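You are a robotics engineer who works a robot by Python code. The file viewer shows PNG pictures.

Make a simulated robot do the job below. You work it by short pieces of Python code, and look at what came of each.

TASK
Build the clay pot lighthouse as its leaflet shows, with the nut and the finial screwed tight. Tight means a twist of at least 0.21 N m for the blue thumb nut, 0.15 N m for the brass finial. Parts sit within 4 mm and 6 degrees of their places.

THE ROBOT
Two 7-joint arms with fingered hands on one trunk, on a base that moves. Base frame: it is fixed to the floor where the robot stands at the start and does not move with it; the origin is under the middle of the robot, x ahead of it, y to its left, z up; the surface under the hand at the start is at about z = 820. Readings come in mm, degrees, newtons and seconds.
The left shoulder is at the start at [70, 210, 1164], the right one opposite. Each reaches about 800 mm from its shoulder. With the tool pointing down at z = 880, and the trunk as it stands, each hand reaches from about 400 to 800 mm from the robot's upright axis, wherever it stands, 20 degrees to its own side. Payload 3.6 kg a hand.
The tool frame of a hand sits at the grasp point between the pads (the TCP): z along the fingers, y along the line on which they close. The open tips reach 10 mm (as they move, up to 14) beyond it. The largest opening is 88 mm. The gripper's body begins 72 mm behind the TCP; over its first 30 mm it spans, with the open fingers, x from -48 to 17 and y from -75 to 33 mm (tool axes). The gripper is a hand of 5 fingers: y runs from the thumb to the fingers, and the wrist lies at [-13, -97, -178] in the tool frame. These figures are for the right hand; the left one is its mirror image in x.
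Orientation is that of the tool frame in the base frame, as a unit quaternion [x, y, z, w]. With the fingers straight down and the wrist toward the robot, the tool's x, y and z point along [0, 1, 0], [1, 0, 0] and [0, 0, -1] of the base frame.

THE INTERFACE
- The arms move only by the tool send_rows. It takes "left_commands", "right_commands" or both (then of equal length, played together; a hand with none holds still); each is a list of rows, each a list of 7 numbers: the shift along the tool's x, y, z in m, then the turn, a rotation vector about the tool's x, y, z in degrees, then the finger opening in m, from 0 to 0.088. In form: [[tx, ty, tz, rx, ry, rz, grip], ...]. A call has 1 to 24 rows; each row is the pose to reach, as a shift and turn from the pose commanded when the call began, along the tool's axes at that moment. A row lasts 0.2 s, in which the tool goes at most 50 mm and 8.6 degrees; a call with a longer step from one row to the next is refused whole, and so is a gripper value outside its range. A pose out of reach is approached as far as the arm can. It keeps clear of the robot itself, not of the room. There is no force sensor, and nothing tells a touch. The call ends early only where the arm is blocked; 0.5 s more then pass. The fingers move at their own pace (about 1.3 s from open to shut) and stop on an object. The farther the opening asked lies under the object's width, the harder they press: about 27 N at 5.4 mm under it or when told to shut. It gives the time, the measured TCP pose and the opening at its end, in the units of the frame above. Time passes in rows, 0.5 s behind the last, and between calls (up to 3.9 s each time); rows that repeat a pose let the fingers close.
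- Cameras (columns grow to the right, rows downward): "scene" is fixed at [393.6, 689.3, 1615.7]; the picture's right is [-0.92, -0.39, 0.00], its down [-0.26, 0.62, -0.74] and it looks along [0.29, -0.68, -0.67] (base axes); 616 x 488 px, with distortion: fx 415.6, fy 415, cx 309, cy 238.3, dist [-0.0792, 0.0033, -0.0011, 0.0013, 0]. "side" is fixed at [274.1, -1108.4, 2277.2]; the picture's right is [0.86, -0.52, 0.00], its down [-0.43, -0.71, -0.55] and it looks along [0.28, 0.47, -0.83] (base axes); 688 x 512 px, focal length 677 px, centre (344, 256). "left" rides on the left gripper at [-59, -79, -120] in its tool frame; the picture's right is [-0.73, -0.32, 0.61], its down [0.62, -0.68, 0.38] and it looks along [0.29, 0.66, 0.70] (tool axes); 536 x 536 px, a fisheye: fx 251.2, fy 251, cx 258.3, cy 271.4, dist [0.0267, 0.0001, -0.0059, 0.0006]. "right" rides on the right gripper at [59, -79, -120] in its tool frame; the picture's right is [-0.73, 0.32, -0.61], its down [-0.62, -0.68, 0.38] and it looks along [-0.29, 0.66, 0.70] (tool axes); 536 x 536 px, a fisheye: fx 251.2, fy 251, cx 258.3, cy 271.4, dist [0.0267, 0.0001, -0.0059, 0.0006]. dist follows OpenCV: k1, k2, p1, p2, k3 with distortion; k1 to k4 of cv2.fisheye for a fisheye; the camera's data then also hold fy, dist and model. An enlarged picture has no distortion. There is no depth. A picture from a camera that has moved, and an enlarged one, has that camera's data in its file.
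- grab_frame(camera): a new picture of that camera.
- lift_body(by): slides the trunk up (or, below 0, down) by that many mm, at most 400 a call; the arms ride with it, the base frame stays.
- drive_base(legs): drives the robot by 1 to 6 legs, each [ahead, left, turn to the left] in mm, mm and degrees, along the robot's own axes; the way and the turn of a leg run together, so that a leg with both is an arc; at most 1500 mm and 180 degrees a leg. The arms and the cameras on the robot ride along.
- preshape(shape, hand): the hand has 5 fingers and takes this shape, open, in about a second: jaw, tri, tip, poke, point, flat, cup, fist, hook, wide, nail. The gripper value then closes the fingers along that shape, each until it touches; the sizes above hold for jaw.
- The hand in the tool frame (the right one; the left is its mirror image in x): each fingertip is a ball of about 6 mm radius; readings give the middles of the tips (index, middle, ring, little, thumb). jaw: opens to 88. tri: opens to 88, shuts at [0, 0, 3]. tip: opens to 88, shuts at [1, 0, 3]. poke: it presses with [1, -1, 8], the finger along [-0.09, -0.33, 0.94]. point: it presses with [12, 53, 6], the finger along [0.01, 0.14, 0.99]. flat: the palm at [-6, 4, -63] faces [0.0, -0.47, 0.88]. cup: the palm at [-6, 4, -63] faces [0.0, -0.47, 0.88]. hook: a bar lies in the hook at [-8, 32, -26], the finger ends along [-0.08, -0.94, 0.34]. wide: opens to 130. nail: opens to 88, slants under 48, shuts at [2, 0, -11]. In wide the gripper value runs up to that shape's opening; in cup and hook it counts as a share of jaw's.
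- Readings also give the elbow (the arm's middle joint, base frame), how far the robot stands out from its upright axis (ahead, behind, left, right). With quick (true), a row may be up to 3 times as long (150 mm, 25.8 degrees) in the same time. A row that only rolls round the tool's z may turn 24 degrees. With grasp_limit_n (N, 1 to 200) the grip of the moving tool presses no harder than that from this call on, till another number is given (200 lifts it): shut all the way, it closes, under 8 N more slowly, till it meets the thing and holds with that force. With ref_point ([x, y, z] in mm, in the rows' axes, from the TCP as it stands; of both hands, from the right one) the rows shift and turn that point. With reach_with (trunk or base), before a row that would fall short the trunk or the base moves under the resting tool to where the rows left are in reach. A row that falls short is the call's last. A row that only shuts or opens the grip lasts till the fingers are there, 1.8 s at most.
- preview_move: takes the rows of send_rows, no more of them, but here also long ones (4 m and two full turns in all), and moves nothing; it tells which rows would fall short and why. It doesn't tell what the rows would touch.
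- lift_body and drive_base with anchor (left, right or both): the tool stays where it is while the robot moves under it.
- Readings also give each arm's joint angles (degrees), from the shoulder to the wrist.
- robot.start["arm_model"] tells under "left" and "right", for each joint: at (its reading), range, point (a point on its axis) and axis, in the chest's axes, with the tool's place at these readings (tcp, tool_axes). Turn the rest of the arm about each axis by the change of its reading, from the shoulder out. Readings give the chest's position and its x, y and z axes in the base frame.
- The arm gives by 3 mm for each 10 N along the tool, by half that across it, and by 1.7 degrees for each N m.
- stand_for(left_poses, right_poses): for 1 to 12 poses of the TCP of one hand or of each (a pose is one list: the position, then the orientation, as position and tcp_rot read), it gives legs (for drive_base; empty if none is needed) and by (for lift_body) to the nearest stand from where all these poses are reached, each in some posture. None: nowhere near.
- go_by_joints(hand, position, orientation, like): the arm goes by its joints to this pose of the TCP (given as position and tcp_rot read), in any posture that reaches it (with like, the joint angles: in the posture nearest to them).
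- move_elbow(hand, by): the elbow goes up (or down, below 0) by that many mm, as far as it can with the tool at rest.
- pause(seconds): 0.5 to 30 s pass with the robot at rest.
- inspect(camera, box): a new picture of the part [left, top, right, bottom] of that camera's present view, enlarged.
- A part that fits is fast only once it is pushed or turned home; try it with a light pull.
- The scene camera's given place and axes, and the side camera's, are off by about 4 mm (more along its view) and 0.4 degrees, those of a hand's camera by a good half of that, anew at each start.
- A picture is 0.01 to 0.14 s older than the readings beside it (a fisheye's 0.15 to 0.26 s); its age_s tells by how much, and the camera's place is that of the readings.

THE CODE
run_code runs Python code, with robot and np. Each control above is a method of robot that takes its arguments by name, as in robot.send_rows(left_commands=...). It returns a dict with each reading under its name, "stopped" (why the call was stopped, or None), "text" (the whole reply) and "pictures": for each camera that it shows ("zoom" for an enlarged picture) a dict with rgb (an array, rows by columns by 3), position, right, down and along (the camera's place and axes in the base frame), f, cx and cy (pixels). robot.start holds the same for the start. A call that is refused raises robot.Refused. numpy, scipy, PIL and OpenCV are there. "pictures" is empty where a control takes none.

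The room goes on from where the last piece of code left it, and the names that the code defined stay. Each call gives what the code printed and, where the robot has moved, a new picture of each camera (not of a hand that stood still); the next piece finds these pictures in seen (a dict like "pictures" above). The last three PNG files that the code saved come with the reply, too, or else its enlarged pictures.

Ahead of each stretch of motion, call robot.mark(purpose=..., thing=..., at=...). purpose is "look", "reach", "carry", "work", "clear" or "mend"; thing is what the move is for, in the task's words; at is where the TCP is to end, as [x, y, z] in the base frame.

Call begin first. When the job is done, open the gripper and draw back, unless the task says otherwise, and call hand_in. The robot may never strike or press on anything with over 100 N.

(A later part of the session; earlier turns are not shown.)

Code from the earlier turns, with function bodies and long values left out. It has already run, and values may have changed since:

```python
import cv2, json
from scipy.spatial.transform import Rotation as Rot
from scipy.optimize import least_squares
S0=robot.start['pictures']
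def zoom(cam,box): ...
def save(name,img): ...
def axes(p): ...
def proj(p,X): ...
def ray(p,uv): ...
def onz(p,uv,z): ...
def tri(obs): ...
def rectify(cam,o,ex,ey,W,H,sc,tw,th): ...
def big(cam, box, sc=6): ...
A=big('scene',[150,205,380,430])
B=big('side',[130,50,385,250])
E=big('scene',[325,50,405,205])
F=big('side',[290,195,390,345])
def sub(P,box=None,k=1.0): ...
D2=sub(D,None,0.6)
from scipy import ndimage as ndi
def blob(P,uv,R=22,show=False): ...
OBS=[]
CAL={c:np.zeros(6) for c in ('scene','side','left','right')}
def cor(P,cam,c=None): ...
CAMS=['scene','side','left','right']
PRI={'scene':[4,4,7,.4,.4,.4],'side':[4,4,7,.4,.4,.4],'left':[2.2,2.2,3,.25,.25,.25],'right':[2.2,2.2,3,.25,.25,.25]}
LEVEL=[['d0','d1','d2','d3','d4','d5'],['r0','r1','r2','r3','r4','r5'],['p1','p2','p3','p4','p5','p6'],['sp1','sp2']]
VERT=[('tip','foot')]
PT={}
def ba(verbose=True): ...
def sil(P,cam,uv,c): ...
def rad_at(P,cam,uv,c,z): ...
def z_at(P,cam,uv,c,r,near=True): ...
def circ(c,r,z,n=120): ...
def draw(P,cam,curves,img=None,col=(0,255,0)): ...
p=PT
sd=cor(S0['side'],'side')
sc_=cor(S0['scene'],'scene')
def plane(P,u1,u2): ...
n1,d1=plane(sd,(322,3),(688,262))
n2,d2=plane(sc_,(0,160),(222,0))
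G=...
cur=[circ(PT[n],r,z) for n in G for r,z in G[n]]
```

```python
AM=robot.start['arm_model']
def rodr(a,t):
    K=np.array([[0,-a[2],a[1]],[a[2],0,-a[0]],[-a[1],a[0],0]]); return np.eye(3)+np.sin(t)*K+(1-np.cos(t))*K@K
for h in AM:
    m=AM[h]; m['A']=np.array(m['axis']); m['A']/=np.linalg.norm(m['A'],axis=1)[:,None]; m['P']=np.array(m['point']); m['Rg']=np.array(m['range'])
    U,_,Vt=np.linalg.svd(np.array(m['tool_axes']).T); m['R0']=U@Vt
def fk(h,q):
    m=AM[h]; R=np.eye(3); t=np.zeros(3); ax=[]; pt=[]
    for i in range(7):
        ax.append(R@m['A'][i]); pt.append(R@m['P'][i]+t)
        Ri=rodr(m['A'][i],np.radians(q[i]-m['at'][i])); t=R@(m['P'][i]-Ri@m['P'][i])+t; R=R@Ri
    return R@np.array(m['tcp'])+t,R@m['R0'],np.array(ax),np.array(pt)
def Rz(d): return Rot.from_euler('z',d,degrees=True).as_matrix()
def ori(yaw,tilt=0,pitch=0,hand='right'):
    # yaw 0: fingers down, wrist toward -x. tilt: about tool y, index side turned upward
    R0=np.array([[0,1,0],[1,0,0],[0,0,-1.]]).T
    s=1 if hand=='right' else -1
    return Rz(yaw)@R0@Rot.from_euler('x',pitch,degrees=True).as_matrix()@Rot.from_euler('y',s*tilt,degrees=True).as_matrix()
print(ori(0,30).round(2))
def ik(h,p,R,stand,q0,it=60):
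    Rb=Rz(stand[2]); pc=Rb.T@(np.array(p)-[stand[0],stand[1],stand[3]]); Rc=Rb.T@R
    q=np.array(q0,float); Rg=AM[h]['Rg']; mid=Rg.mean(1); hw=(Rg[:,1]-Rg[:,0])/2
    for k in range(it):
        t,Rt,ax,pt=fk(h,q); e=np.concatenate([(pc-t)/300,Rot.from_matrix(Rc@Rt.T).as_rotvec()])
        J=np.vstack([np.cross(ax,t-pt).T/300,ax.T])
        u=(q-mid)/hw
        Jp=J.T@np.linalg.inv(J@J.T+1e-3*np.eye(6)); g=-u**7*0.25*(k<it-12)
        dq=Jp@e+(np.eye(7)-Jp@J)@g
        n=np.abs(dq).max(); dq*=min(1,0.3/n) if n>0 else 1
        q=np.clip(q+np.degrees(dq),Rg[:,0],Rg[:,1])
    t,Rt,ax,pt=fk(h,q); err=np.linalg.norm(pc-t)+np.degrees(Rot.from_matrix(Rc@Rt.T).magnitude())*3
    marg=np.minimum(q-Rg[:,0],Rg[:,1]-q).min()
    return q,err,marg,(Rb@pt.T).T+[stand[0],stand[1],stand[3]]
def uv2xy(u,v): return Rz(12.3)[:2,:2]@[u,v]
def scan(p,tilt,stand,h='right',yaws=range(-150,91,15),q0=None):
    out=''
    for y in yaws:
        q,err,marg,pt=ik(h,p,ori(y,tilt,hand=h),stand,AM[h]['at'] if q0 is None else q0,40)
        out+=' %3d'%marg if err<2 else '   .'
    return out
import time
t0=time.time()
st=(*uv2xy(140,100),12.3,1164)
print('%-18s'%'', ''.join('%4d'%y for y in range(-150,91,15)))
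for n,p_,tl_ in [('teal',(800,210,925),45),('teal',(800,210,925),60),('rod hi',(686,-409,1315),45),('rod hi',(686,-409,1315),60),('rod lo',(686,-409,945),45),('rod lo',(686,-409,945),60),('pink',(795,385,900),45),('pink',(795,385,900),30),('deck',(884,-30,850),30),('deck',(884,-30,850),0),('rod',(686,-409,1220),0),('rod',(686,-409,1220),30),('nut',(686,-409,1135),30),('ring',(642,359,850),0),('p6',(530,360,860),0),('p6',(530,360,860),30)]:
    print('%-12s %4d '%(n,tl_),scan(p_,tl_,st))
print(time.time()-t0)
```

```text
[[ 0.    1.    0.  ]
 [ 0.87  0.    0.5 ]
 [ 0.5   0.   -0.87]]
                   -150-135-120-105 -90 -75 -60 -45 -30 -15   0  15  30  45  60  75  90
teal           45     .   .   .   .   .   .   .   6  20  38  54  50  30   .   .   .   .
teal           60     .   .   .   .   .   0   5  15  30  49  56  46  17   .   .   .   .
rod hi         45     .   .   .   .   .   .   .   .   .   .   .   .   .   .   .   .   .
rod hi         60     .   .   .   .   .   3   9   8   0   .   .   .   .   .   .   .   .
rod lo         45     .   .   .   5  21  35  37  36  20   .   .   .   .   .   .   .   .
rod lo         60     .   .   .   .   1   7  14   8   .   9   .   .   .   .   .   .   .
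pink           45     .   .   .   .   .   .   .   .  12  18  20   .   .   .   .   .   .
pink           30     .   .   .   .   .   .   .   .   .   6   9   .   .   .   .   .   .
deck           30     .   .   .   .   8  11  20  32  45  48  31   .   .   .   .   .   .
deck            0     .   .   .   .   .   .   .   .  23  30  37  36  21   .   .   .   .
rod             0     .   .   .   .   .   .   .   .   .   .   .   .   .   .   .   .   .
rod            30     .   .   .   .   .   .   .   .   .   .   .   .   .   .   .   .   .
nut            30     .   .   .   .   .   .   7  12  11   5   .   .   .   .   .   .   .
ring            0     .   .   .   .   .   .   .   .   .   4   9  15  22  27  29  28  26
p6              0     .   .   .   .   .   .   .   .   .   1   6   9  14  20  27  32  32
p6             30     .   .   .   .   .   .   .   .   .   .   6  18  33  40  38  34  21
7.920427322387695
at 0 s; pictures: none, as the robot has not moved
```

```python
L_=[('teal',(800,210,925),45),('teal',(800,210,925),60),('rod hi',(686,-409,1315),45),('rod hi',(686,-409,1315),60),('rod lo',(686,-409,945),45),('rod lo',(686,-409,945),60),('pink',(795,385,900),45),('deck',(884,-30,850),30),('washer',(805,40,835),0),('rod',(686,-409,1220),0),('rod',(686,-409,1220),30),('nut',(686,-409,1135),30),('post',(686,-409,1150),0),('ring',(642,359,850),0),('p6',(530,360,860),30)]
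for st in [(*uv2xy(140,100),12.3,1280),(*uv2xy(140,100),12.3,1400),(*uv2xy(140,0),0,1300),(*uv2xy(130,-150),0,1400)]:
    print(np.round(st)); print('%-17s'%'', ''.join('%4d'%y for y in range(-150,91,15)))
    for n,p_,tl_ in L_: print('%-12s %4d '%(n,tl_),scan(p_,tl_,st))
```

```text
[ 115.  128.   12. 1280.]
                  -150-135-120-105 -90 -75 -60 -45 -30 -15   0  15  30  45  60  75  90
teal           45     .   .   .   .   .   1   7  18  32  46  47  39   .   .   .   .   .
teal           60     .   .   .   .   .   9  20  29  37  45  46  18   .   .   .   .   .
rod hi         45     .   .   .   .   .   5  12  14   8   .   .   .   .   .   .   .   .
rod hi         60     .   .   .   .   6  20  28  27  17   .   .   .   .   .   .   .   .
rod lo         45     .   .   .   .   .   .   .  44   .  12   .   .   .   .   .   .   .
rod lo         60     .   .   .   .   .   .   .  44   .   .   .   .   .   .   .   .   .
pink           45     .   .   .   .   .   .   .   .   .   .   .   .   .   .   .   .   .
deck           30     .   .   .   .   .   .  18  28  24   .   .   .   .   .   .   .   .
washer          0     .   .   .   .   .   .   .  17  23  31  40  50  45  35   .   .   .
rod             0     .   .   .   .   .   .   .   .   1   5   6   3   .   .   .   .   .
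rod            30     .   .   .   .   .   3  12  17  17  11   0   .   .   .   .   .   .
nut            30     .   .   .   .   3  16  27  33  33  25  11   .   .   .   .   .   .
post            0     .   .   .   .   .   .   .   5  12  17  18  15   7   .   .   .   .
ring            0     .   .   .   .   .   .   .   .   .   .   8  14  19  21  22  20  13
p6             30     .   .   .   .   .   .   .   .   .   2  15  29  36  35  32  27  16
[ 115.  128.   12. 1400.]
                  -150-135-120-105 -90 -75 -60 -45 -30 -15   0  15  30  45  60  75  90
teal           45     .   .   .   .   .   .   .  17  24  22   .   .   .   .   .   .   .
teal           60     .   .   .   .   .   .   .   .   .   .   .   .   .   .   .   .   .
rod hi         45     .   .   .   .   8  22  32  35  28  15   .   .   .   .   .   .   .
rod hi         60     .   .   .   0  17  35  35  37  31   7   .   .   .   .   .   .   .
rod lo         45     .   0   6  11  15  20   .   .   .   .   .   .   .   .   .   .   .
rod lo         60     .   .   .   0   0   .   .   .   .   .   .   .   .   .   .   .   .
pink           45     .   .   .   .   .   .   .   .   .   .   .   .   .   .   .   .   .
deck           30     .   .   .   .   .   .   .   .   .   .   .   .   .   .   .   .   .
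washer          0     .   .   .   .   .   .   .   .   .   .   .   .   .   .   .   .   .
rod             0     .   .   .   .   .   .   3  12  21  26  27  23  15   3   .   .   .
rod            30     .   .   .   .   7  21  33  41  40  31  15   .   .   .   .   .   .
nut            30     .   .   .   5  18  33  42  43  38  12  18   .   .   .   .   .   .
post            0     .   .   .   .   .   4  13  23  33  39  41  35  24   8   .   .   .
ring            0     .   .   .   .   .   .   .   .   .   .   .   .   .   .   .   .   .
p6             30     .   .   .   .   .   .   .   .   7  15  21  25  25  18  13   .   .
[ 137.   30.    0. 1300.]
                  -150-135-120-105 -90 -75 -60 -45 -30 -15   0  15  30  45  60  75  90
teal           45     .   .   .   .   .   .   .   .   .   .   .   .   .   .   .   .   .
teal           60     .   .   .   .   .   .   .   .   .   .   .   .   .   .   .   .   .
rod hi         45     .   .   .   .   .   1  13  22  24  18   6   .   .   .   .   .   .
rod hi         60     .   .   .   .   .  12  29  39  38  25   5   .   .   .   .   .   .
rod lo         45     .   .   .   .   9  17  22  39  35  36  21   .   .   .   .   .   .
rod lo         60     .   0  10  12  21  22  29  34  43  26   .   .   .   .   .   .   .
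pink           45     .   .   .   .   .   .   .   .   .   .   .   .   .   .   .   .   .
deck           30     .   .   .   .   .   .   .   .   .   .   .   .   .   .   .   .   .
washer          0     .   .   .   .   .   .   .   .   .   .   .   .   .   .   .   .   .
rod             0     .   .   .   .   .   .   .   1   5  10  14  15  12   6   .   .   .
rod            30     .   .   .   .   .   0  10  20  26  25  18   6   .   .   .   .   .
nut            30     .   .   .   .   .   6  19  31  39  38  29  14   .   .   .   .   .
post            0     .   .   .   .   .   .   0   4  11  18  23  24  20  13   4   .   .
ring            0     .   .   .   .   .   .   .   .   .   .   .   .   .   .   .   .   .
p6             30     .   .   .   .   .   .   .   .   .   .   .   .   .   .   .   .   .
[ 159. -119.    0. 1400.]
                  -150-135-120-105 -90 -75 -60 -45 -30 -15   0  15  30  45  60  75  90
teal           45     .   .   .   .   .   .   .   .   .   .   .   .   .   .   .   .   .
teal           60     .   .   .   .   .   .   .   .   .   .   .   .   .   .   .   .   .
rod hi         45     .   .   .   .   .   .   4  16  22  31  36  23   7   .   .   .   .
rod hi         60     .   .   .   .   .   .   9  13  22  32  26  20   1   .   .   .   .
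rod lo         45     .   .   1   9  11  18  29  35  47  68  34  25   .   .   .   .   .
rod lo         60     .   .   5  13  18  22  32  39  41  51  25   .   .   .   .   .   .
pink           45     .   .   .   .   .   .   .   .   .   .   .   .   .   .   .   .   .
deck           30     .   .   .   .   .   .   .   .   .   .   .   .   .   .   .   .   .
washer          0     .   .   .   .   .   .   .   .   .   .   .   .   .   .   .   .   .
rod             0     .   .   .   .   .   0   1   2   6  11  19  25  29  27  21  13   5
rod            30     .   .   .   .   .   .   2  15  23  29  37  34  22   9   .   .   .
nut            30     .   .   .   .   .   .   5  20  27  33  42  44  28  14   2   .   .
post            0     .   .   .   .   0   0   1   3   8  15  25  33  37  36  28  18   9
ring            0     .   .   .   .   .   .   .   .   .   .   .   .   .   .   .   .   .
p6             30     .   .   .   .   .   .   .   .   .   .   .   .   .   .   .   .   .
at 0 s; pictures: none, as the robot has not moved
```

```python
G1=zoom('side',[0,200,400,500]); G2=zoom('scene',[380,280,616,488])
save('A.png',G1['rgb']); save('B.png',G2['rgb'])
```

```text
at 0 s; pictures: A.png, B.png
```

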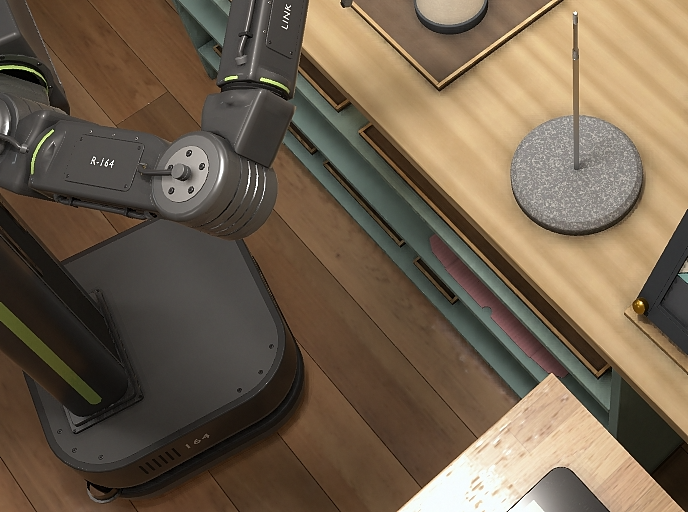

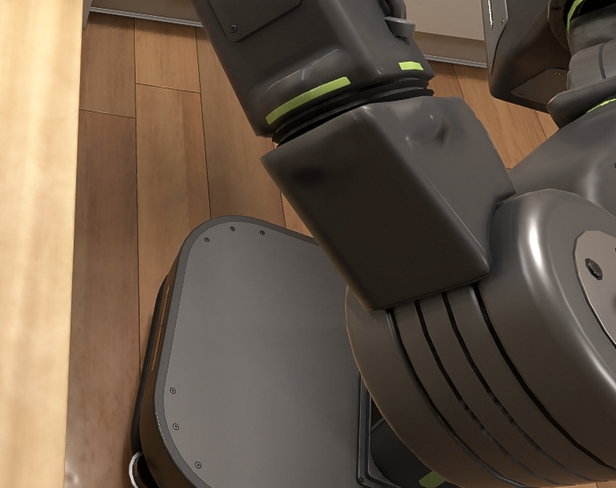

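```python
g1=cor(G1,'side'); g2=cor(G2,'scene')
print([tri([(g1,a),(g2,b)]) for a,b in [((272,346),(206,239)),((262,373),(232,228)),((239,390),(262,232))]])
toUV=lambda X:(Rz(12.3).T@X).round(0)
print('base front',[onz(g1,u,290).round(0) for u in [(250,255),(282,330)]],[onz(g1,u,100).round(0) for u in [(285,315),(303,375)]])
print('bench foot',[toUV(onz(g1,u,0)) for u in [(290,155),(400,265),(520,395)]])
print('handles',[[toUV(onz(g1,u,z)) for z in (500,600,700,750)] for u in [(360,130),(600,375)]])

ST={}
def upd(r):
    ST.update({k:v for k,v in r.items() if k not in('pictures','text')}); return r
upd(robot.start)
def meas(h='right'): return np.array(ST[h+'_position'],float),Rot.from_quat(ST[h+'_tcp_rot']).as_matrix()
CMD={h:[*meas(h),0.088] for h in('left','right')}
def sync(h='right'):
    CMD[h][0],CMD[h][1]=meas(h)
def path(start,wps,v=200,w=40,blend=2,dt=0.2):
    # wps: list of (pos,R or None,grip mm or None[,speed mm/s]); corners are rounded, ends eased
    P=[np.array(start[0],float)]; Rr=[start[1]]; Gp=[start[2]*1000]; T=[0]
    for wp in wps:
        p=P[-1] if wp[0] is None else np.array(wp[0],float); R=Rr[-1] if wp[1] is None else wp[1]; g=Gp[-1] if len(wp)<3 or wp[2] is None else wp[2]
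        sp=wp[3] if len(wp)>3 else v
        T.append(T[-1]+max(np.linalg.norm(p-P[-1])/sp,np.degrees(Rot.from_matrix(R@Rr[-1].T).magnitude())/w,0.02)); P.append(p); Rr.append(R); Gp.append(g)
    n=int(np.ceil(T[-1]/dt-1e-6)); sub_=10; ts=np.linspace(0,T[-1],n*sub_+1)
    from scipy.spatial.transform import Slerp
    X=np.stack([np.interp(ts,T,np.array(P)[:,i]) for i in range(3)]+[np.interp(ts,T,Gp)],1)
    Q=Slerp(T,Rot.from_matrix(np.array(Rr)))(ts).as_quat()
    for i in range(1,len(Q)):
        if Q[i]@Q[i-1]<0: Q[i]*=-1
    X=np.hstack([X,Q]); k=blend*sub_
    if k:
        Xp=np.vstack([np.repeat(X[:1],k,0),X,np.repeat(X[-1:],k,0)])
        X=np.stack([np.convolve(Xp[:,i],np.ones(k+1)/(k+1),'valid') for i in range(8)],1)
    X=X[sub_::sub_]
    return [(x[:3],Rot.from_quat(x[4:]).as_matrix(),x[3]/1000) for x in X]
def torows(start,poses):
    return [[*map(float,start[1].T@(p-start[0])/1000),*map(float,Rot.from_matrix(start[1].T@R).as_rotvec(degrees=True)),float(round(g,5))] for p,R,g in poses]
def report(h='right'):
    p,R=meas(h); e=Rot.from_matrix(R@CMD[h][1].T).as_rotvec(degrees=True)
    print(h,'t',ST['time_s'],'pos',p,'err',(p-CMD[h][0]).round(1),'rot err',e.round(2),'open',ST[h+'_opening'],'q',ST[h+'_joint angles'],'chest z',ST['chest position'][2],'stopped',ST['stopped'])
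def send(poses,h='right',**kw):
    for i in range(0,len(poses),24):
        ch=poses[i:i+24]; r=upd(robot.send_rows(**{h+'_commands':torows(CMD[h],ch)},**kw))
        CMD[h]=[ch[-1][0].copy(),ch[-1][1].copy(),ch[-1][2]]
        if r['stopped'] or np.linalg.norm(meas(h)[0]-CMD[h][0])>8:
            print('!!',r['text']); report(h); raise RuntimeError('stopped')
    report(h); return r
def go(wps,h='right',v=200,w=40,blend=2,**kw): return send(path(CMD[h],wps,v,w,blend),h,**kw)
def grip(g,h='right',**kw): return send([(CMD[h][0],CMD[h][1],g/1000)],h,**kw)
def prev(wps,h='right',v=200,w=40,blend=2,start=None):
    ps=path(CMD[h],wps,v,w,blend); n=len(ps)
    if n>24: ps=[ps[int(round(i))] for i in np.linspace(0,n-1,24)]
    r=robot.preview_move(**{h+'_commands':torows(CMD[h],ps)}); print(n,'rows;',r['text']); return r
print(prev([((300,430,1020),ori(25,20,hand='left'),None)],'left').keys())
```

```text
[(array([ 186.67259649, -148.32444458,  251.61195988]), [0.35, 0.35]), (array([ 150.59183899, -185.78347775,  249.47953477]), [0.9, 0.9]), (array([ 104.38778725, -195.7403106 ,  252.77551743]), [0.2, 0.2])]
base front [array([223.,  23., 290.]), array([ 216., -148.,  290.])] [array([228., -29., 100.]), array([ 209., -163.,  100.])]
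bench foot [array([460., 285.,   0.]), array([ 472., -103.,    0.]), array([ 470., -494.,    0.])]
handles [[array([488., -72., 500.]), array([ 462., -133.,  600.]), array([ 437., -193.,  700.]), array([ 424., -223.,  750.])], [array([ 488., -700.,  500.]), array([ 462., -725.,  600.]), array([ 436., -750.,  700.]), array([ 423., -763.,  750.])]]
10 rows; every row is in reach
left fingertips at the last pose, as now bent (base frame): [[346.0, 445.0, 1020.0], [341.0, 457.0, 1014.0], [335.0, 470.0, 1012.0], [326.0, 485.0, 1023.0], [254.0, 408.0, 1019.0]]
dict_keys(['stopped', 'text', 'every row is in reach', 'left fingertips at the last pose, as now bent (base frame)', 'pictures'])
at 0 s; pictures: scene, side
```

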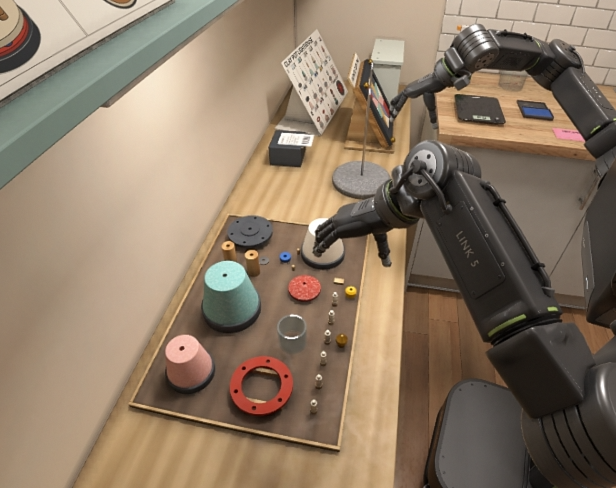

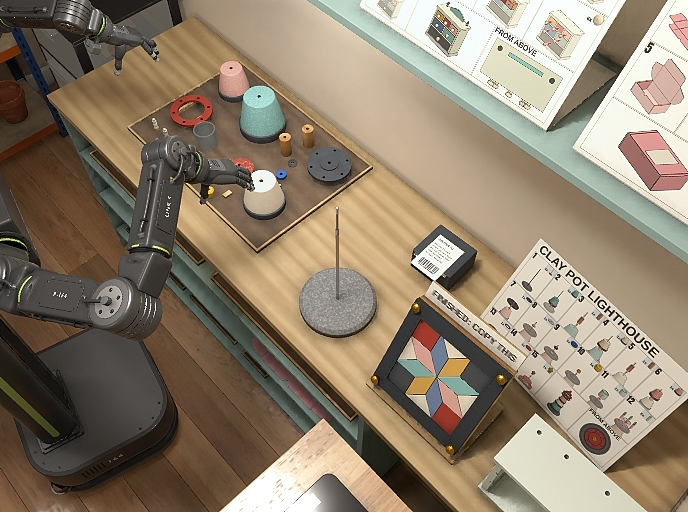

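```python
L_=[('teal',(800,210,930),45),('rod hi',(686,-409,1320),45),('rod mid',(686,-409,1130),45),('rod lo',(686,-409,950),45),('pink',(795,385,900),45),('pink',(795,385,900),35),('deck',(884,-30,850),25),('washer',(805,40,835),0),('lamp',(560,60,842),25),('rod',(686,-409,1230),0),('rod',(686,-409,1220),25),('nut',(686,-409,1135),25),('post',(686,-409,1150),0),('ring',(642,359,850),20),('p6',(530,360,860),0),('p1',(585,101,860),0),('fin',(533,199,850),0)]
for st in [(*uv2xy(170,100),12.3,1250),(*uv2xy(170,60),12.3,1250),(*uv2xy(170,60),12.3,1320)]:
    print(np.round(st)); print('%-17s'%'', ''.join('%4d'%y for y in range(-150,91,15)))
    for n,p_,tl_ in L_: print('%-12s %4d '%(n,tl_),scan(p_,tl_,st))
```

```text
[ 145.  134.   12. 1250.]
                  -150-135-120-105 -90 -75 -60 -45 -30 -15   0  15  30  45  60  75  90
teal           45     .   .   .   .   .   .   .   8  23  40  55  53  36   .   .   .   .
rod hi         45     .   .   .   .   .   0   6   6   0   .   .   .   .   .   .   .   .
rod mid        45     .   .   .   .  12  26  34  35  31  18   .   .   .   .   .   .   .
rod lo         45     .   .   .   .   2  14   9   3   .   .   .   .   .   .   .   .   .
pink           45     .   .   .   .   .   .   .   .  10  17  19   .   .   .   .   .   .
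pink           35     .   .   .   .   .   .   .   .   1  12  15   .   .   .   .   .   .
deck           25     .   .   .   .   .  15  23  34  48  46  32   .   .   .   .   .   .
washer          0     .   .   .   .   .   2   6  10  15  23  33  43  50  52  41  27   .
lamp           25     .   .   .   .   .   .   .   .   .  13  19  22  27  33  40  38  26
rod             0     .   .   .   .   .   .   .   .   .   .   .   .   .   .   .   .   .
rod            25     .   .   .   .   .   .   4   8   8   3   .   .   .   .   .   .   .
nut            25     .   .   .   .   .   7  16  22  23  18   9   .   .   .   .   .   .
post            0     .   .   .   .   .   .   .   0   6  11  11   8   1   .   .   .   .
ring           20     .   .   .   .   .   .   .   .   2   8  18  30  32  31  29  22   .
p6              0     .   .   .   .   .   .   .   .   .   0   2   6  11  19  29  31  31
p1              0     .   .   .   .   .   .   0   0   0   0   1  10  22  24  28  32  38
fin             0     .   .   .   .   .   .   .   1   0   0   0   2   9  20  28  31  36
[ 153.   95.   12. 1250.]
                  -150-135-120-105 -90 -75 -60 -45 -30 -15   0  15  30  45  60  75  90
teal           45     .   .   .   .   .   .   .   6  21  37  50  48  39   .   .   .   .
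rod hi         45     .   .   .   .   .   .   6   8   4   .   .   .   .   .   .   .   .
rod mid        45     .   .   .   .   6  21  32  32  34  23   8   .   .   .   .   .   .
rod lo         45     .   .   .   .   .  10   9  17   .   .  13   .   .   .   .   .   .
pink           45     .   .   .   .   .   .   .   .   .   4   .   .   .   .   .   .   .
pink           35     .   .   .   .   .   .   .   .   .   .   .   .   .   .   .   .   .
deck           25     .   .   .   .   .  12  19  30  43  51  40   9   .   .   .   .   .
washer          0     .   .   .   .   .   1   5   9  13  20  29  40  49  50  44  30   .
lamp           25     .   .   .   .   .   .   .   .   .   7  19  22  26  32  39  41  28
rod             0     .   .   .   .   .   .   .   .   .   .   .   .   .   .   .   .   .
rod            25     .   .   .   .   .   .   3   8   9   6   .   .   .   .   .   .   .
nut            25     .   .   .   .   .   4  14  21  23  21  13   2   .   .   .   .   .
post            0     .   .   .   .   .   .   .   .   4  10  12  10   4   .   .   .   .
ring           20     .   .   .   .   .   .   .   .   2   9  19  23  25  24  21  11   .
p6              0     .   .   .   .   .   .   .   .   .   .   0   5  11  19  23  24  24
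p1              0     .   .   .   .   .   .   0   1   0   0   1   7  17  25  28  33  38
fin             0     .   .   .   .   .   .   .   0   0   0   1   3   8  18  29  34  39
[ 153.   95.   12. 1320.]
                  -150-135-120-105 -90 -75 -60 -45 -30 -15   0  15  30  45  60  75  90
teal           45     .   .   .   .   .   3   7  17  30  42  44  21   .   .   .   .   .
rod hi         45     .   .   .   .   .   9  16  19  16   7   .   .   .   .   .   .   .
rod mid        45     .   .   .   .  12  30  33  34  33  26   5   .   .   .   .   .   .
rod lo         45     .   .   .   .   .   .   .   .   0   .   .   .   .   .   .   .   .
pink           45     .   .   .   .   .   .   .   .   .   .   .   .   .   .   .   .   .
pink           35     .   .   .   .   .   .   .   .   .   .   .   .   .   .   .   .   .
deck           25     .   .   .   .   .   .  20  33  34  25   .   .   .   .   .   .   .
washer          0     .   .   .   .   .   .   .  16  21  29  38  49  48  43  28   .   .
lamp           25     .   .   .   .   .   .   .   .   4  16  30  35  39  34  10  42  29
rod             0     .   .   .   .   .   .   .   .   3   8  10   8   3   .   .   .   .
rod            25     .   .   .   .   .   2  12  18  21  18  11   0   .   .   .   .   .
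nut            25     .   .   .   .   0  12  24  33  37  33  24  12   .   .   .   .   .
post            0     .   .   .   .   .   .   .   7  15  22  24  23  17   8   .   .   .
ring           20     .   .   .   .   .   .   .   .   .   7  13  17  18  16   4   .   .
p6              0     .   .   .   .   .   .   .   .   .   .   1   7  14  18  20  21  20
p1              0     .   .   .   .   .   .   0   0   0   .   2  12  24  37  40  40  42
fin             0     .   .   .   .   .   .   0   0   0   0   0   3  13  25  37  41  37
at 0 s; pictures: none, as the robot has not moved
```

```python
robot.mark(purpose='clear',thing='the idle left hand, out of the way of the parts',at=[300,430,1020])
go([((300,430,1020),ori(25,20,hand='left'),None)],'left')
robot.mark(purpose='reach',thing='the teal clay pot',at=[705,34,1246])
r=upd(robot.drive_base(legs=[[145,134,12.5]])); print(r['text'])
r=upd(robot.lift_body(by=90)); print(r['text'])
sync('left'); sync('right')
```

```text
left t 3.1 pos [ 298.7  429.9 1021.6] err [-1.3 -0.1  1.6] rot err [-0.03  0.07 -0.13] open 87.8 q [108.2, 131.7, -94.2, 138.1, 83.8, -64.2, 38.9] chest z 1166.8 stopped None
time_s: 5.5
left_position: [328.5, 632.5, 1020.9]
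left_tcp_rot: [0.435, 0.884, -0.078, 0.155]
left_opening: 87.8
left_shape: jaw
left_fingertips: [[-5.3, 48.9, 3.0], [9.7, 49.9, 3.0], [22.8, 50.1, -0.5], [35.7, 48.1, -16.2], [-0.5, -50.1, 0.8]]
left_joint angles: [108.2, 131.6, -94.2, 138.1, 83.8, -64.2, 38.9]
left_elbow: [-70.2, 573.0, 1109.6]
right_position: [690.4, 51.7, 1161.1]
right_tcp_rot: [0.625, 0.78, -0.001, 0.001]
right_opening: 87.5
right_shape: jaw
right_fingertips: [[4.7, 49.1, 1.7], [-8.7, 49.8, 2.3], [-22.7, 50.3, -0.8], [-35.6, 47.8, -15.7], [-0.5, -49.8, 1.5]]
right_joint angles: [120.2, 55.0, -95.8, 108.4, 82.7, -80.5, 54.3]
right_elbow: [465.0, -232.2, 1263.1]
trunk travel left (down, up): [-703.0, 237.0]
robot x, y, heading: [128.6, 147.4, 12.8]
stands out: [590.0, 267.0, 525.0, 512.0]
chest position: [130.8, 149.2, 1166.6]
chest axes: [[0.9757, 0.219, -0.001], [-0.219, 0.9757, -0.0002], [0.0009, 0.0004, 1.0]]
time_s: 7.2
left_position: [330.8, 632.9, 1108.6]
left_tcp_rot: [0.435, 0.884, -0.078, 0.155]
left_opening: 87.8
left_shape: jaw
left_fingertips: [[-5.3, 48.9, 3.0], [9.7, 49.9, 3.0], [22.8, 50.1, -0.5], [35.7, 48.1, -16.2], [-0.5, -50.1, 0.8]]
left_joint angles: [108.5, 131.4, -94.0, 138.0, 83.9, -64.6, 39.0]
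left_elbow: [-69.3, 570.8, 1197.2]
right_position: [690.6, 52.2, 1250.0]
right_tcp_rot: [0.625, 0.78, -0.002, 0.0]
right_opening: 87.5
right_shape: jaw
right_fingertips: [[4.7, 49.1, 1.7], [-8.7, 49.8, 2.3], [-22.7, 50.3, -0.8], [-35.6, 47.8, -15.7], [-0.5, -49.8, 1.5]]
right_joint angles: [120.1, 54.9, -95.3, 108.2, 82.7, -80.9, 54.1]
right_elbow: [468.9, -231.1, 1354.8]
trunk travel left (down, up): [-793.0, 147.0]
robot x, y, heading: [128.6, 147.3, 12.8]
stands out: [590.0, 267.0, 525.0, 511.0]
chest position: [132.2, 148.7, 1254.3]
chest axes: [[0.9757, 0.219, -0.0014], [-0.219, 0.9757, -0.0005], [0.0012, 0.0008, 1.0]]
at 7 s; pictures: scene, right, left, side
```

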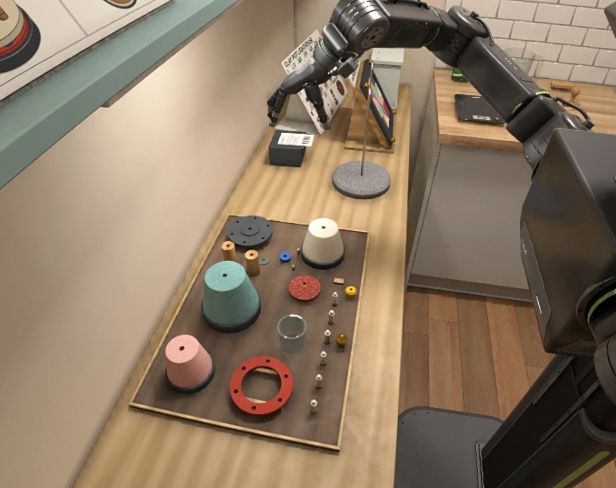

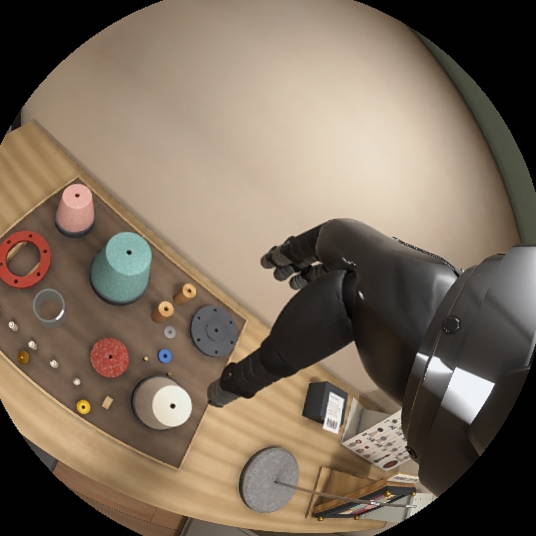

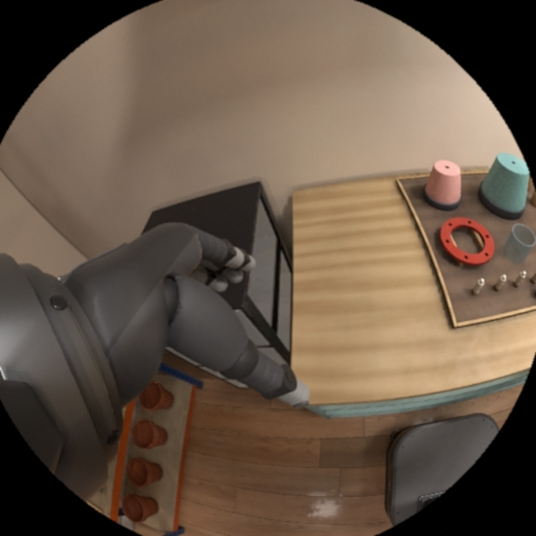

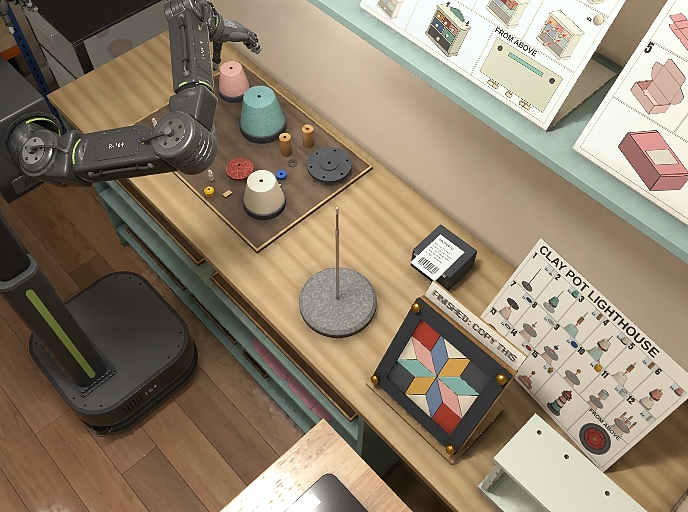

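```python
CUR={}
def fresh(cam):
    CUR[cam]=robot.grab_frame(camera=cam)['pictures'][cam]; return CUR[cam]
def base_pic(cam):
    if cam in('scene','side'): return S0[cam]
    if CUR.get(cam+'_t')!=ST['time_s']: fresh(cam); CUR[cam+'_t']=ST['time_s']
    return CUR[cam]
def at(cam,X,half=None):
    Pb=base_pic(cam); Q=cor(Pb,cam); Hh,Ww=Pb['rgb'].shape[:2]; u,v=proj(Q,X)[0]
    d=np.linalg.norm(np.array(X)-Q['position']); hp=Hh/12 if half is None else max(half/d*Pb['f'],Hh/12 if cam in('scene','side') else 15)
    wp=hp*Ww/Hh
    if not(0<u<Ww and 0<v<Hh): return None
    x0=min(max(u-wp,0),Ww-2*wp); y0=min(max(v-hp,0),Hh-2*hp)
    z=zoom(cam,[max(x0,0),max(y0,0),min(x0+2*wp,Ww),min(y0+2*hp,Hh)]); z['cam']=cam; return z
HR=dict(teal=5,pink=5,white=5,sp1=4.7,sp2=4.7,deck=4.6,nut=4.3,roof=3.9,lamp=3.4,**{'d%d'%i:3.8 for i in range(6)},**{'r%d'%i:4.1 for i in range(6)})
def rectz(P,cam,c,half,sc=10,R=np.eye(3)):
    # top-down resample of the plane through c
    n=int(2*half*sc); g=(np.arange(n)+.5)/sc-half; u,v=np.meshgrid(g,g)
    X=np.array(c)+u.reshape(-1,1)*R[:,0]+v.reshape(-1,1)*R[:,1]
    q=proj(cor(P,cam),X).astype(np.float32)
    return cv2.remap(P['rgb'],q[:,0].reshape(n,n),q[:,1].reshape(n,n),cv2.INTER_CUBIC)
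def hole(P,cam,c,r,search=4,R=np.eye(3)):
    half=r+search+2.5; sc=10; im=rectz(P,cam,c,half,sc,R).astype(np.float32); im=cv2.GaussianBlur(im,(0,0),1.5)
    g=np.log(im+12); gx=np.stack([cv2.Sobel(g[...,i],cv2.CV_32F,1,0) for i in range(3)],-1); gy=np.stack([cv2.Sobel(g[...,i],cv2.CV_32F,0,1) for i in range(3)],-1)
    mag=np.sqrt((gx**2+gy**2).sum(-1)); n=im.shape[0]
    k=int((r+1)*sc); yy,xx=np.mgrid[-k:k+1,-k:k+1]; ker=np.exp(-((np.hypot(xx,yy)-r*sc)/3)**2).astype(np.float32)
    sco=cv2.filter2D(np.sqrt(mag),-1,ker); yy,xx=np.mgrid[:n,:n]; sco[np.hypot(xx-n/2,yy-n/2)>search*sc]=0
    cy,cx=np.unravel_index(sco.argmax(),sco.shape); a=np.linspace(0,2*np.pi,60,endpoint=False); rs=np.arange((r-1)*sc,(r+1)*sc,.25)
    gl=im.mean(-1)
    pr=np.stack([ndi.map_coordinates(im[...,i],[cy+np.outer(np.sin(a),rs),cx+np.outer(np.cos(a),rs)],order=1) for i in range(3)],-1)
    d=np.linalg.norm(np.gradient(ndi.gaussian_filter1d(pr,3,axis=1),axis=1),axis=-1); rr=rs[d.argmax(1)]
    pts=np.stack([cx+rr*np.cos(a),cy+rr*np.sin(a)],1)
    s=least_squares(lambda x:np.hypot(pts[:,0]-x[0],pts[:,1]-x[1])-x[2],[cx,cy,r*sc],loss='cauchy',f_scale=1.0)
    X=np.array(c)+((s.x[0]+.5)/sc-half)*R[:,0]+((s.x[1]+.5)/sc-half)*R[:,1]
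    return proj(cor(P,cam),X)[0],X,s.x[2]/sc,np.median(np.abs(s.fun))/sc
def strip(P): return {a:P[a] for a in P if a!='rgb'}
def addview(cam,names,verbose=True):
    for n in names:
        P=at(cam,PT[n])
        if P is None: continue
        uv,X,r_,e=hole(P,cam,PT[n],HR[n])
        ok=e<0.1 and abs(r_-HR[n])<0.5
        if verbose: print(cam,n,(X-PT[n]).round(1)[:2],round(r_,2),round(e,2),ok)
        if ok: OBS.append((cam,strip(P),n,uv,1.0))
addview('right',list(HR))
addview('left',['teal','pink']+['r%d'%i for i in range(6)])
addview('scene',['white']); addview('side',['roof','lamp'])
```

```text
right teal [ 3.7 -0.2] 5.13 0.01 True
right pink [ 4.1 -0.2] 5.11 0.02 True
right white [2.9 0.3] 5.13 0.01 True
right sp1 [ 3.4 -0.2] 4.71 0.02 True
right sp2 [ 3.4 -0.1] 4.71 0.01 True
right deck [ 3.1 -0.2] 4.7 0.02 True
right nut [3.1 0.1] 4.38 0.03 True
right roof [3.2 0.3] 3.73 0.01 True
right lamp [3.1 0.6] 3.52 0.03 True
right d0 [ 3.  -0.5] 3.82 0.03 True
right d1 [ 3.  -0.2] 3.8 0.02 True
right d2 [ 3.1 -0.1] 3.8 0.01 True
right d3 [ 3.2 -0.4] 3.82 0.02 True
right d4 [ 3.3 -0.5] 3.79 0.02 True
right d5 [ 3.1 -0.6] 3.8 0.03 True
right r0 [3.8 0.3] 4.31 0.02 True
right r1 [3.9 0.4] 4.32 0.02 True
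right r3 [4.1 0.2] 4.31 0.02 True
right r4 [4.1 0.1] 4.31 0.03 True
right r5 [3.9 0.1] 4.31 0.02 True
left teal [-0.8  2.1] 4.59 0.14 False
left pink [-1.6  1.9] 4.82 0.12 False
left r0 [-0.7  1.8] 4.07 0.09 True
left r1 [-0.5  1.7] 4.09 0.08 True
left r2 [-0.5  1.5] 4.13 0.06 True
left r3 [-0.9  1.5] 4.11 0.06 True
left r4 [-0.9  1.6] 4.08 0.06 True
left r5 [-0.8  1.8] 4.03 0.09 True
scene white [-0.1  0.2] 5.07 0.03 True
side roof [-0.2  0.1] 3.7 0.04 True
side lamp [-0.  -0.1] 3.51 0.03 True
at 7 s; pictures: 115_zoom.png, 116_zoom.png, 117_zoom.png
```

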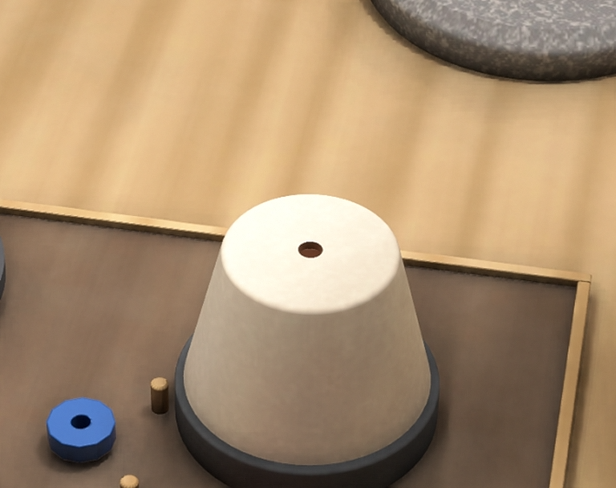

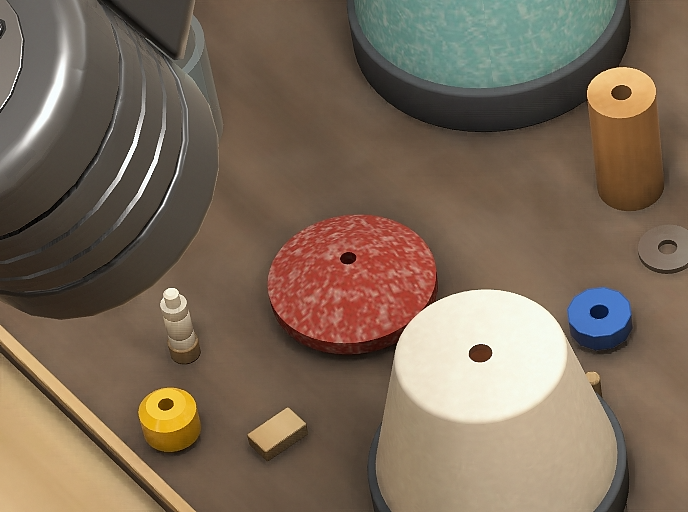

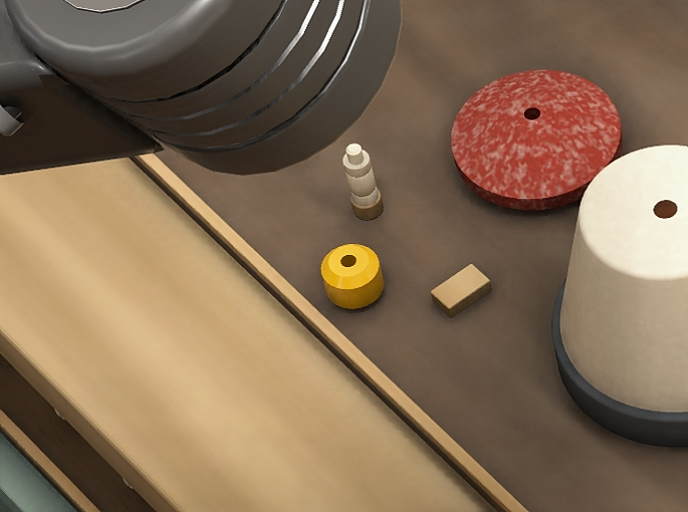

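```python
from scipy.sparse import lil_matrix
HR.update(teal=5.1,pink=5.1,white=5.1,deck=4.7,nut=4.4,roof=3.7,lamp=3.5,**{'r%d'%i:4.3 for i in range(6)})
VS=[.35,.35,.35,.07,.07,.07]
def vkey(o): return (o[0],)+tuple(np.round(o[1]['position'],1))+tuple(np.round(o[1]['along'],4))
VIEW={}
def ba(verbose=True):
    cnt={}
    for o in OBS: cnt.setdefault(o[2],set()).add(vkey(o))
    ob=[o for o in OBS if len(cnt[o[2]])>1]
    names=sorted(set(o[2] for o in ob)); idx={n:i for i,n in enumerate(names)}
    views=sorted(set(vkey(o) for o in ob)); vi={v:i for i,v in enumerate(views)}
    X0=np.array([PT[n] if n in PT else tri([(cor(o[1],o[0]),o[3]) for o in ob if o[2]==n])[0] for n in names])
    oc=np.array([CAMS.index(o[0]) for o in ob]); ov=np.array([vi[vkey(o)] for o in ob]); on=np.array([idx[o[2]] for o in ob])
    def orth(M): U,_,Vt=np.linalg.svd(M); return U@Vt
    M0=np.array([orth(axes(o[1])) for o in ob]); O0=np.array([o[1]['position'] for o in ob],float)
    V=np.array([[(o[3][0]-o[1]['cx'])/o[1]['f'],(o[3][1]-o[1]['cy'])/o[1]['f'],1] for o in ob]); V/=np.linalg.norm(V,axis=1)[:,None]
    sg=np.array([o[4]*(0.25 if o[0]!='right' else 0.15) for o in ob])
    vs=np.array([VS if v[0] in('left','right') else [1e-3]*6 for v in views]); nv=len(views)
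    pri=np.array([PRI[c] for c in CAMS])
    def res(x,detail=False):
        cal=x[:24].reshape(4,6); vw=x[24:24+6*nv].reshape(nv,6); X=x[24+6*nv:].reshape(-1,3)
        d=cal[oc]+vw[ov]*vs[ov]; c=np.einsum('nij,nj->ni',M0,X[on]-O0)-d[:,:3]
        c=Rot.from_rotvec(-np.radians(d[:,3:])).apply(c); e=c-V*(c*V).sum(1)[:,None]
        if detail: return np.linalg.norm(e,axis=1)
        r=[(e/sg[:,None]).ravel(),(cal/pri).ravel(),vw.ravel()]
        for L in LEVEL:
            z=np.array([X[idx[n],2] for n in L]); r.append((z-z.mean())/0.2)
        for a,b in VERT: r.append((X[idx[a],:2]-X[idx[b],:2])/0.5)
        return np.concatenate(r)
    x0=np.concatenate([np.concatenate([CAL[c] for c in CAMS]),np.zeros(6*nv),X0.ravel()])
    s=least_squares(res,x0,loss='soft_l1',f_scale=2.5,x_scale='jac')
    for i,c in enumerate(CAMS): CAL[c]=s.x[6*i:6*i+6].copy()
    old={n:PT.get(n) for n in names}
    for n in names: PT[n]=s.x[24+6*nv:].reshape(-1,3)[idx[n]].copy()
    e=res(s.x,True); cov=np.linalg.inv(s.jac.T@s.jac); sd_=np.sqrt(np.diag(cov))
    if verbose:
        for i,c in enumerate(CAMS): print(c,CAL[c].round(2),'sd',sd_[6*i:6*i+6].round(2),'rms',np.sqrt(np.mean(e[oc==i]**2)).round(2))
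        for v in views:
            if v[0] in('left','right'): VIEW[v]=s.x[24+6*vi[v]:30+6*vi[v]]*VS; print('  view',v[0],np.round(v[1:4]),VIEW[v].round(2))
        for x,o in zip(e,ob):
            if x>0.7: print('  big',o[0],o[2],x.round(2))
        for n in ('teal','deck','tip','p6'): print(n,PT[n].round(1),'sd',sd_[24+6*nv+3*idx[n]:][:3].round(1))
    PT['ring']=np.mean([PT['r%d'%i] for i in range(6)],0)
ba()
```

```text
scene [-3.34 -0.59  5.33 -0.53 -0.18  0.12] sd [1.89 1.78 1.87 0.07 0.09 0.08] rms 0.16
side [ 0.04  3.21 -9.36 -0.19  0.25  0.04] sd [2.67 2.32 3.79 0.06 0.08 0.09] rms 0.13
left [-0.62 -0.55 -1.28  0.05  0.09  0.36] sd [1.26 1.22 1.82 0.1  0.09 0.09] rms 0.23
right [-2.57 -0.57  0.67 -0.03  0.25 -0.04] sd [1.46 1.24 1.78 0.09 0.09 0.09] rms 0.07
  view left [ 276.  574. 1243.] [-0.02 -0.09  0.01  0.03 -0.   -0.01]
  view left [ 434.  185. 1282.] [ 0.    0.08 -0.03 -0.03  0.01  0.03]
  view right [ 445. -158. 1282.] [ 0.07 -0.18  0.39 -0.02  0.09  0.06]
  view right [ 601.   92. 1371.] [-0.13  0.17 -0.37  0.02 -0.07 -0.07]
  big left p3 0.76
teal [802.6 209.2 948.4] sd [2.  1.4 1.8]
deck [886.  -31.8 856.3] sd [2.2 1.6 1.9]
tip [ 686.2 -410.6 1210.3] sd [1.9 1.9 1.8]
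p6 [531.5 360.5 870.2] sd [1.7 1.3 1.9]
at 7 s; pictures: none, as the robot has not moved
```

```python
def stand(): return (ST['chest position'][0],ST['chest position'][1],ST['robot x, y, heading'][2],ST['chest position'][2])
def shape(s,h='right'):
    r=upd(robot.preshape(shape=s,hand=h)); CMD[h][2]=0.13 if s=='wide' else 0.088; print(s,ST[h+'_opening'],ST[h+'_fingertips'])
def head(yaw): return Rz(yaw)@np.array([0,1.,0])
Rg=ori(-15,48); pg=PT['teal']+[0,0,-22]+head(-15)*5
pre=pg-Rg[:,2]*85
robot.mark(purpose='reach',thing='the teal clay pot',at=pg.tolist())
shape('wide')
prev([(pre,Rg,130),(pg,Rg,130),(pg+[0,0,200],Rg),((700,-150,1320),ori(-35,48)),((686,-410,1320),ori(-50,48)),((686,-410,950),ori(-50,48))])
go([(pre,Rg,130)])
```

```text
wide 128.7 [[4.9, 71.2, -12.2], [-9.3, 70.2, -9.7], [-22.9, 67.9, -11.3], [-37.9, 62.8, -29.4], [0.1, -70.7, -11.5]]
44 rows; every row is in reach
right fingertips at the last pose, as now bent (base frame): [[727.0, -468.0, 961.0], [720.0, -472.0, 949.0], [711.0, -477.0, 939.0], [690.0, -488.0, 940.0], [633.0, -361.0, 957.0]]
right t 11.1 pos [787.  152.1 984.1] err [-0.6 -0.9  0.9] rot err [0.31 0.02 0.09] open 129.2 q [70.4, 46.8, -92.3, 94.1, 20.3, -33.9, 130.0] chest z 1256.5 stopped None
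at 11 s; pictures: scene, right, side
```

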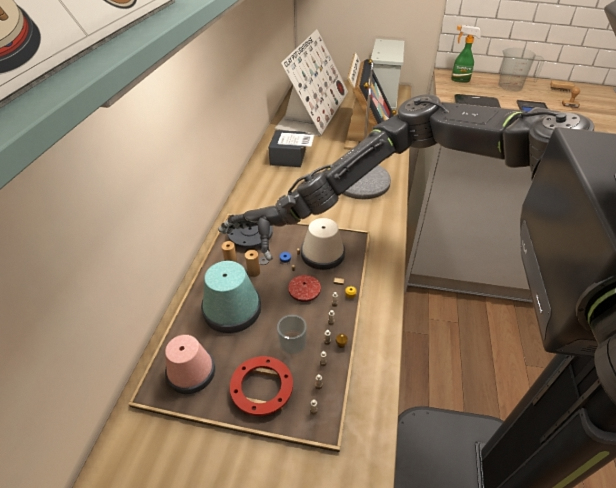

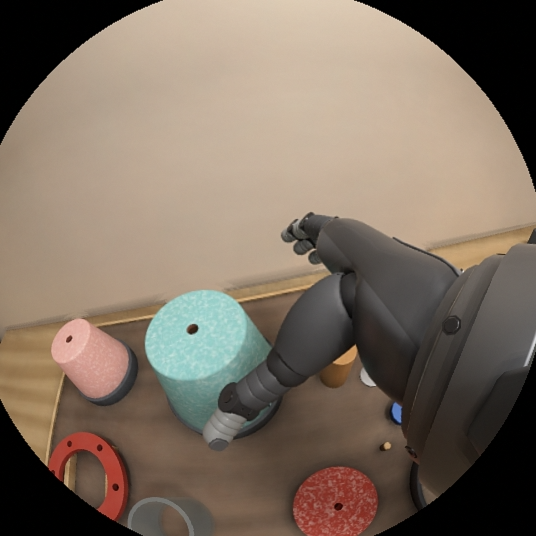

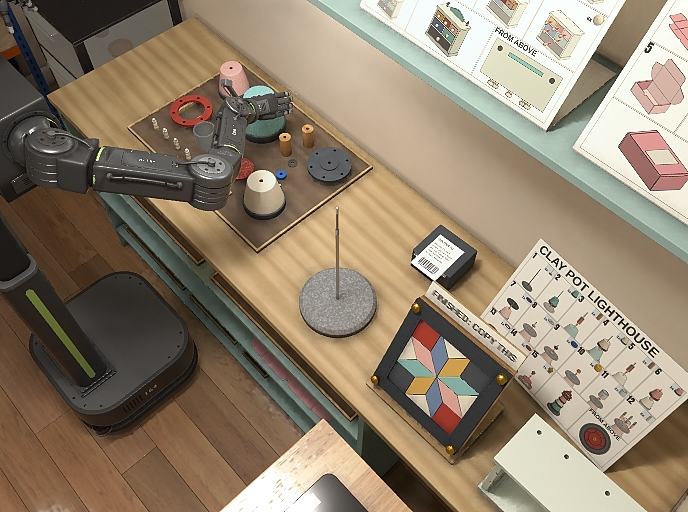

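```python
addview('right',['teal','pink','roof','r0','r5','r4'])
ba()
def tips(h='right'):
    p,R=meas(h); return p+np.array(ST[h+'_fingertips'])@R.T
def montage(ims,name='M.png',H=None):
    H=H or max(i.shape[0] for i in ims)
    save(name,np.hstack([cv2.resize(i,(int(i.shape[1]*H/i.shape[0]),H),interpolation=cv2.INTER_CUBIC) for i in ims]))
def ball(P,cam,X,r):
    v=X-cor(P,cam)['position']; v/=np.linalg.norm(v); a=np.cross(v,[0,0,1.]); a/=np.linalg.norm(a); b=np.cross(v,a); t=np.linspace(0,2*np.pi,40)
    return X+r*(np.outer(np.cos(t),a)+np.outer(np.sin(t),b))
p,R=meas(); ims=[]
for cam in('scene','side'):
    P=at(cam,p-R[:,2]*40,100); P=sub(P,None,1.5); ims.append(draw(P,cam,[ball(P,cam,t,6) for t in tips()]))
montage(ims)
P=at('right',p,90); P=sub(P,None,2); save('N.png',draw(P,'right',[ball(P,'right',t,6) for t in tips()]))
```

```text
right teal [1.7 1.7] 5.23 0.01 True
right pink [1.3 3. ] 5.19 0.02 True
right roof [0.4 0.5] 3.79 0.01 True
right r0 [0.1 2.1] 4.35 0.02 True
right r5 [0.4 2.3] 4.35 0.03 True
right r4 [0.3 2.7] 4.36 0.03 True
scene [-2.77 -2.41  4.61 -0.53 -0.18  0.13] sd [1.6  1.27 1.12 0.07 0.07 0.06] rms 0.16
side [  0.45   3.76 -11.63  -0.17   0.25   0.04] sd [2.43 1.97 2.31 0.06 0.06 0.06] rms 0.12
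left [-0.75 -1.58 -2.96  0.05  0.09  0.38] sd [0.83 0.93 1.43 0.09 0.09 0.08] rms 0.23
right [-0.91 -0.07 -0.32  0.    0.25 -0.02] sd [0.71 0.66 1.61 0.07 0.07 0.07] rms 0.07
  view left [ 276.  574. 1243.] [ 0.01 -0.06 -0.02  0.03  0.02  0.  ]
  view left [ 434.  185. 1282.] [-0.03  0.02 -0.01 -0.02 -0.01  0.02]
  view right [ 445. -158. 1282.] [ 0.06 -0.27  0.44 -0.03  0.08  0.06]
  view right [ 601.   92. 1371.] [-0.13  0.13 -0.58  0.01 -0.08 -0.07]
  view right [ 698.  125. 1109.] [0.04 0.12 0.09 0.02 0.02 0.  ]
  big left p3 0.76
teal [802.5 208.3 950. ] sd [1.6 0.7 1.3]
deck [885.9 -32.8 857.9] sd [1.8 0.8 1.4]
tip [ 686.  -411.9 1211.9] sd [1.7 1.1 1.2]
p6 [531.3 359.6 871.8] sd [1.4 0.8 1.4]
at 11 s; pictures: N.png
```

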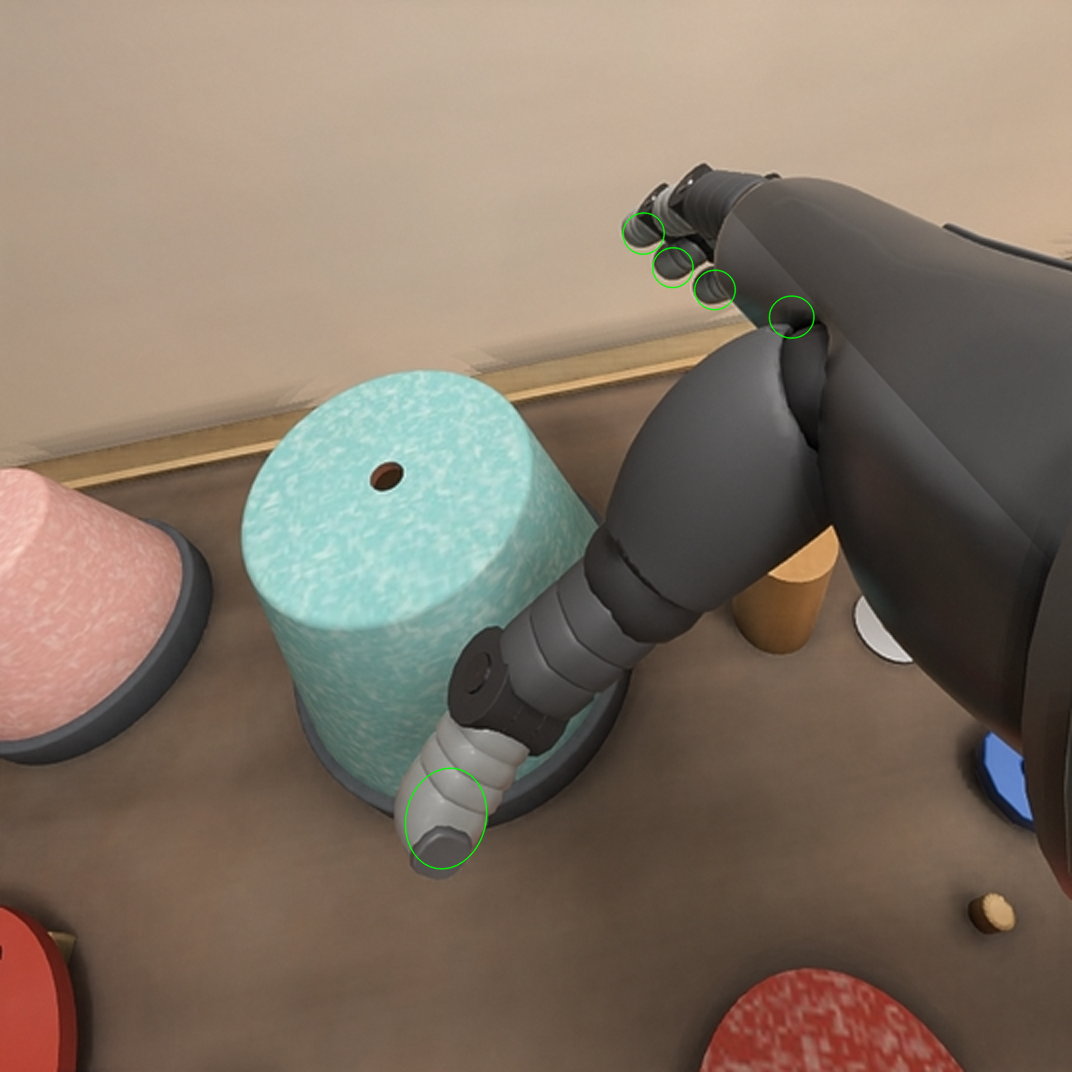

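```python
def montage(ims,name='M.png',H=None):
    H=H or max(i.shape[0] for i in ims)
    im=np.hstack([cv2.resize(i,(int(i.shape[1]*H/i.shape[0]),H),interpolation=cv2.INTER_CUBIC) for i in ims])
    if im.shape[1]>1900: k=1900/im.shape[1]; im=cv2.resize(im,None,fx=k,fy=k,interpolation=cv2.INTER_AREA)
    save(name,im)
montage(ims)
```

```text
at 11 s; pictures: M.png
```

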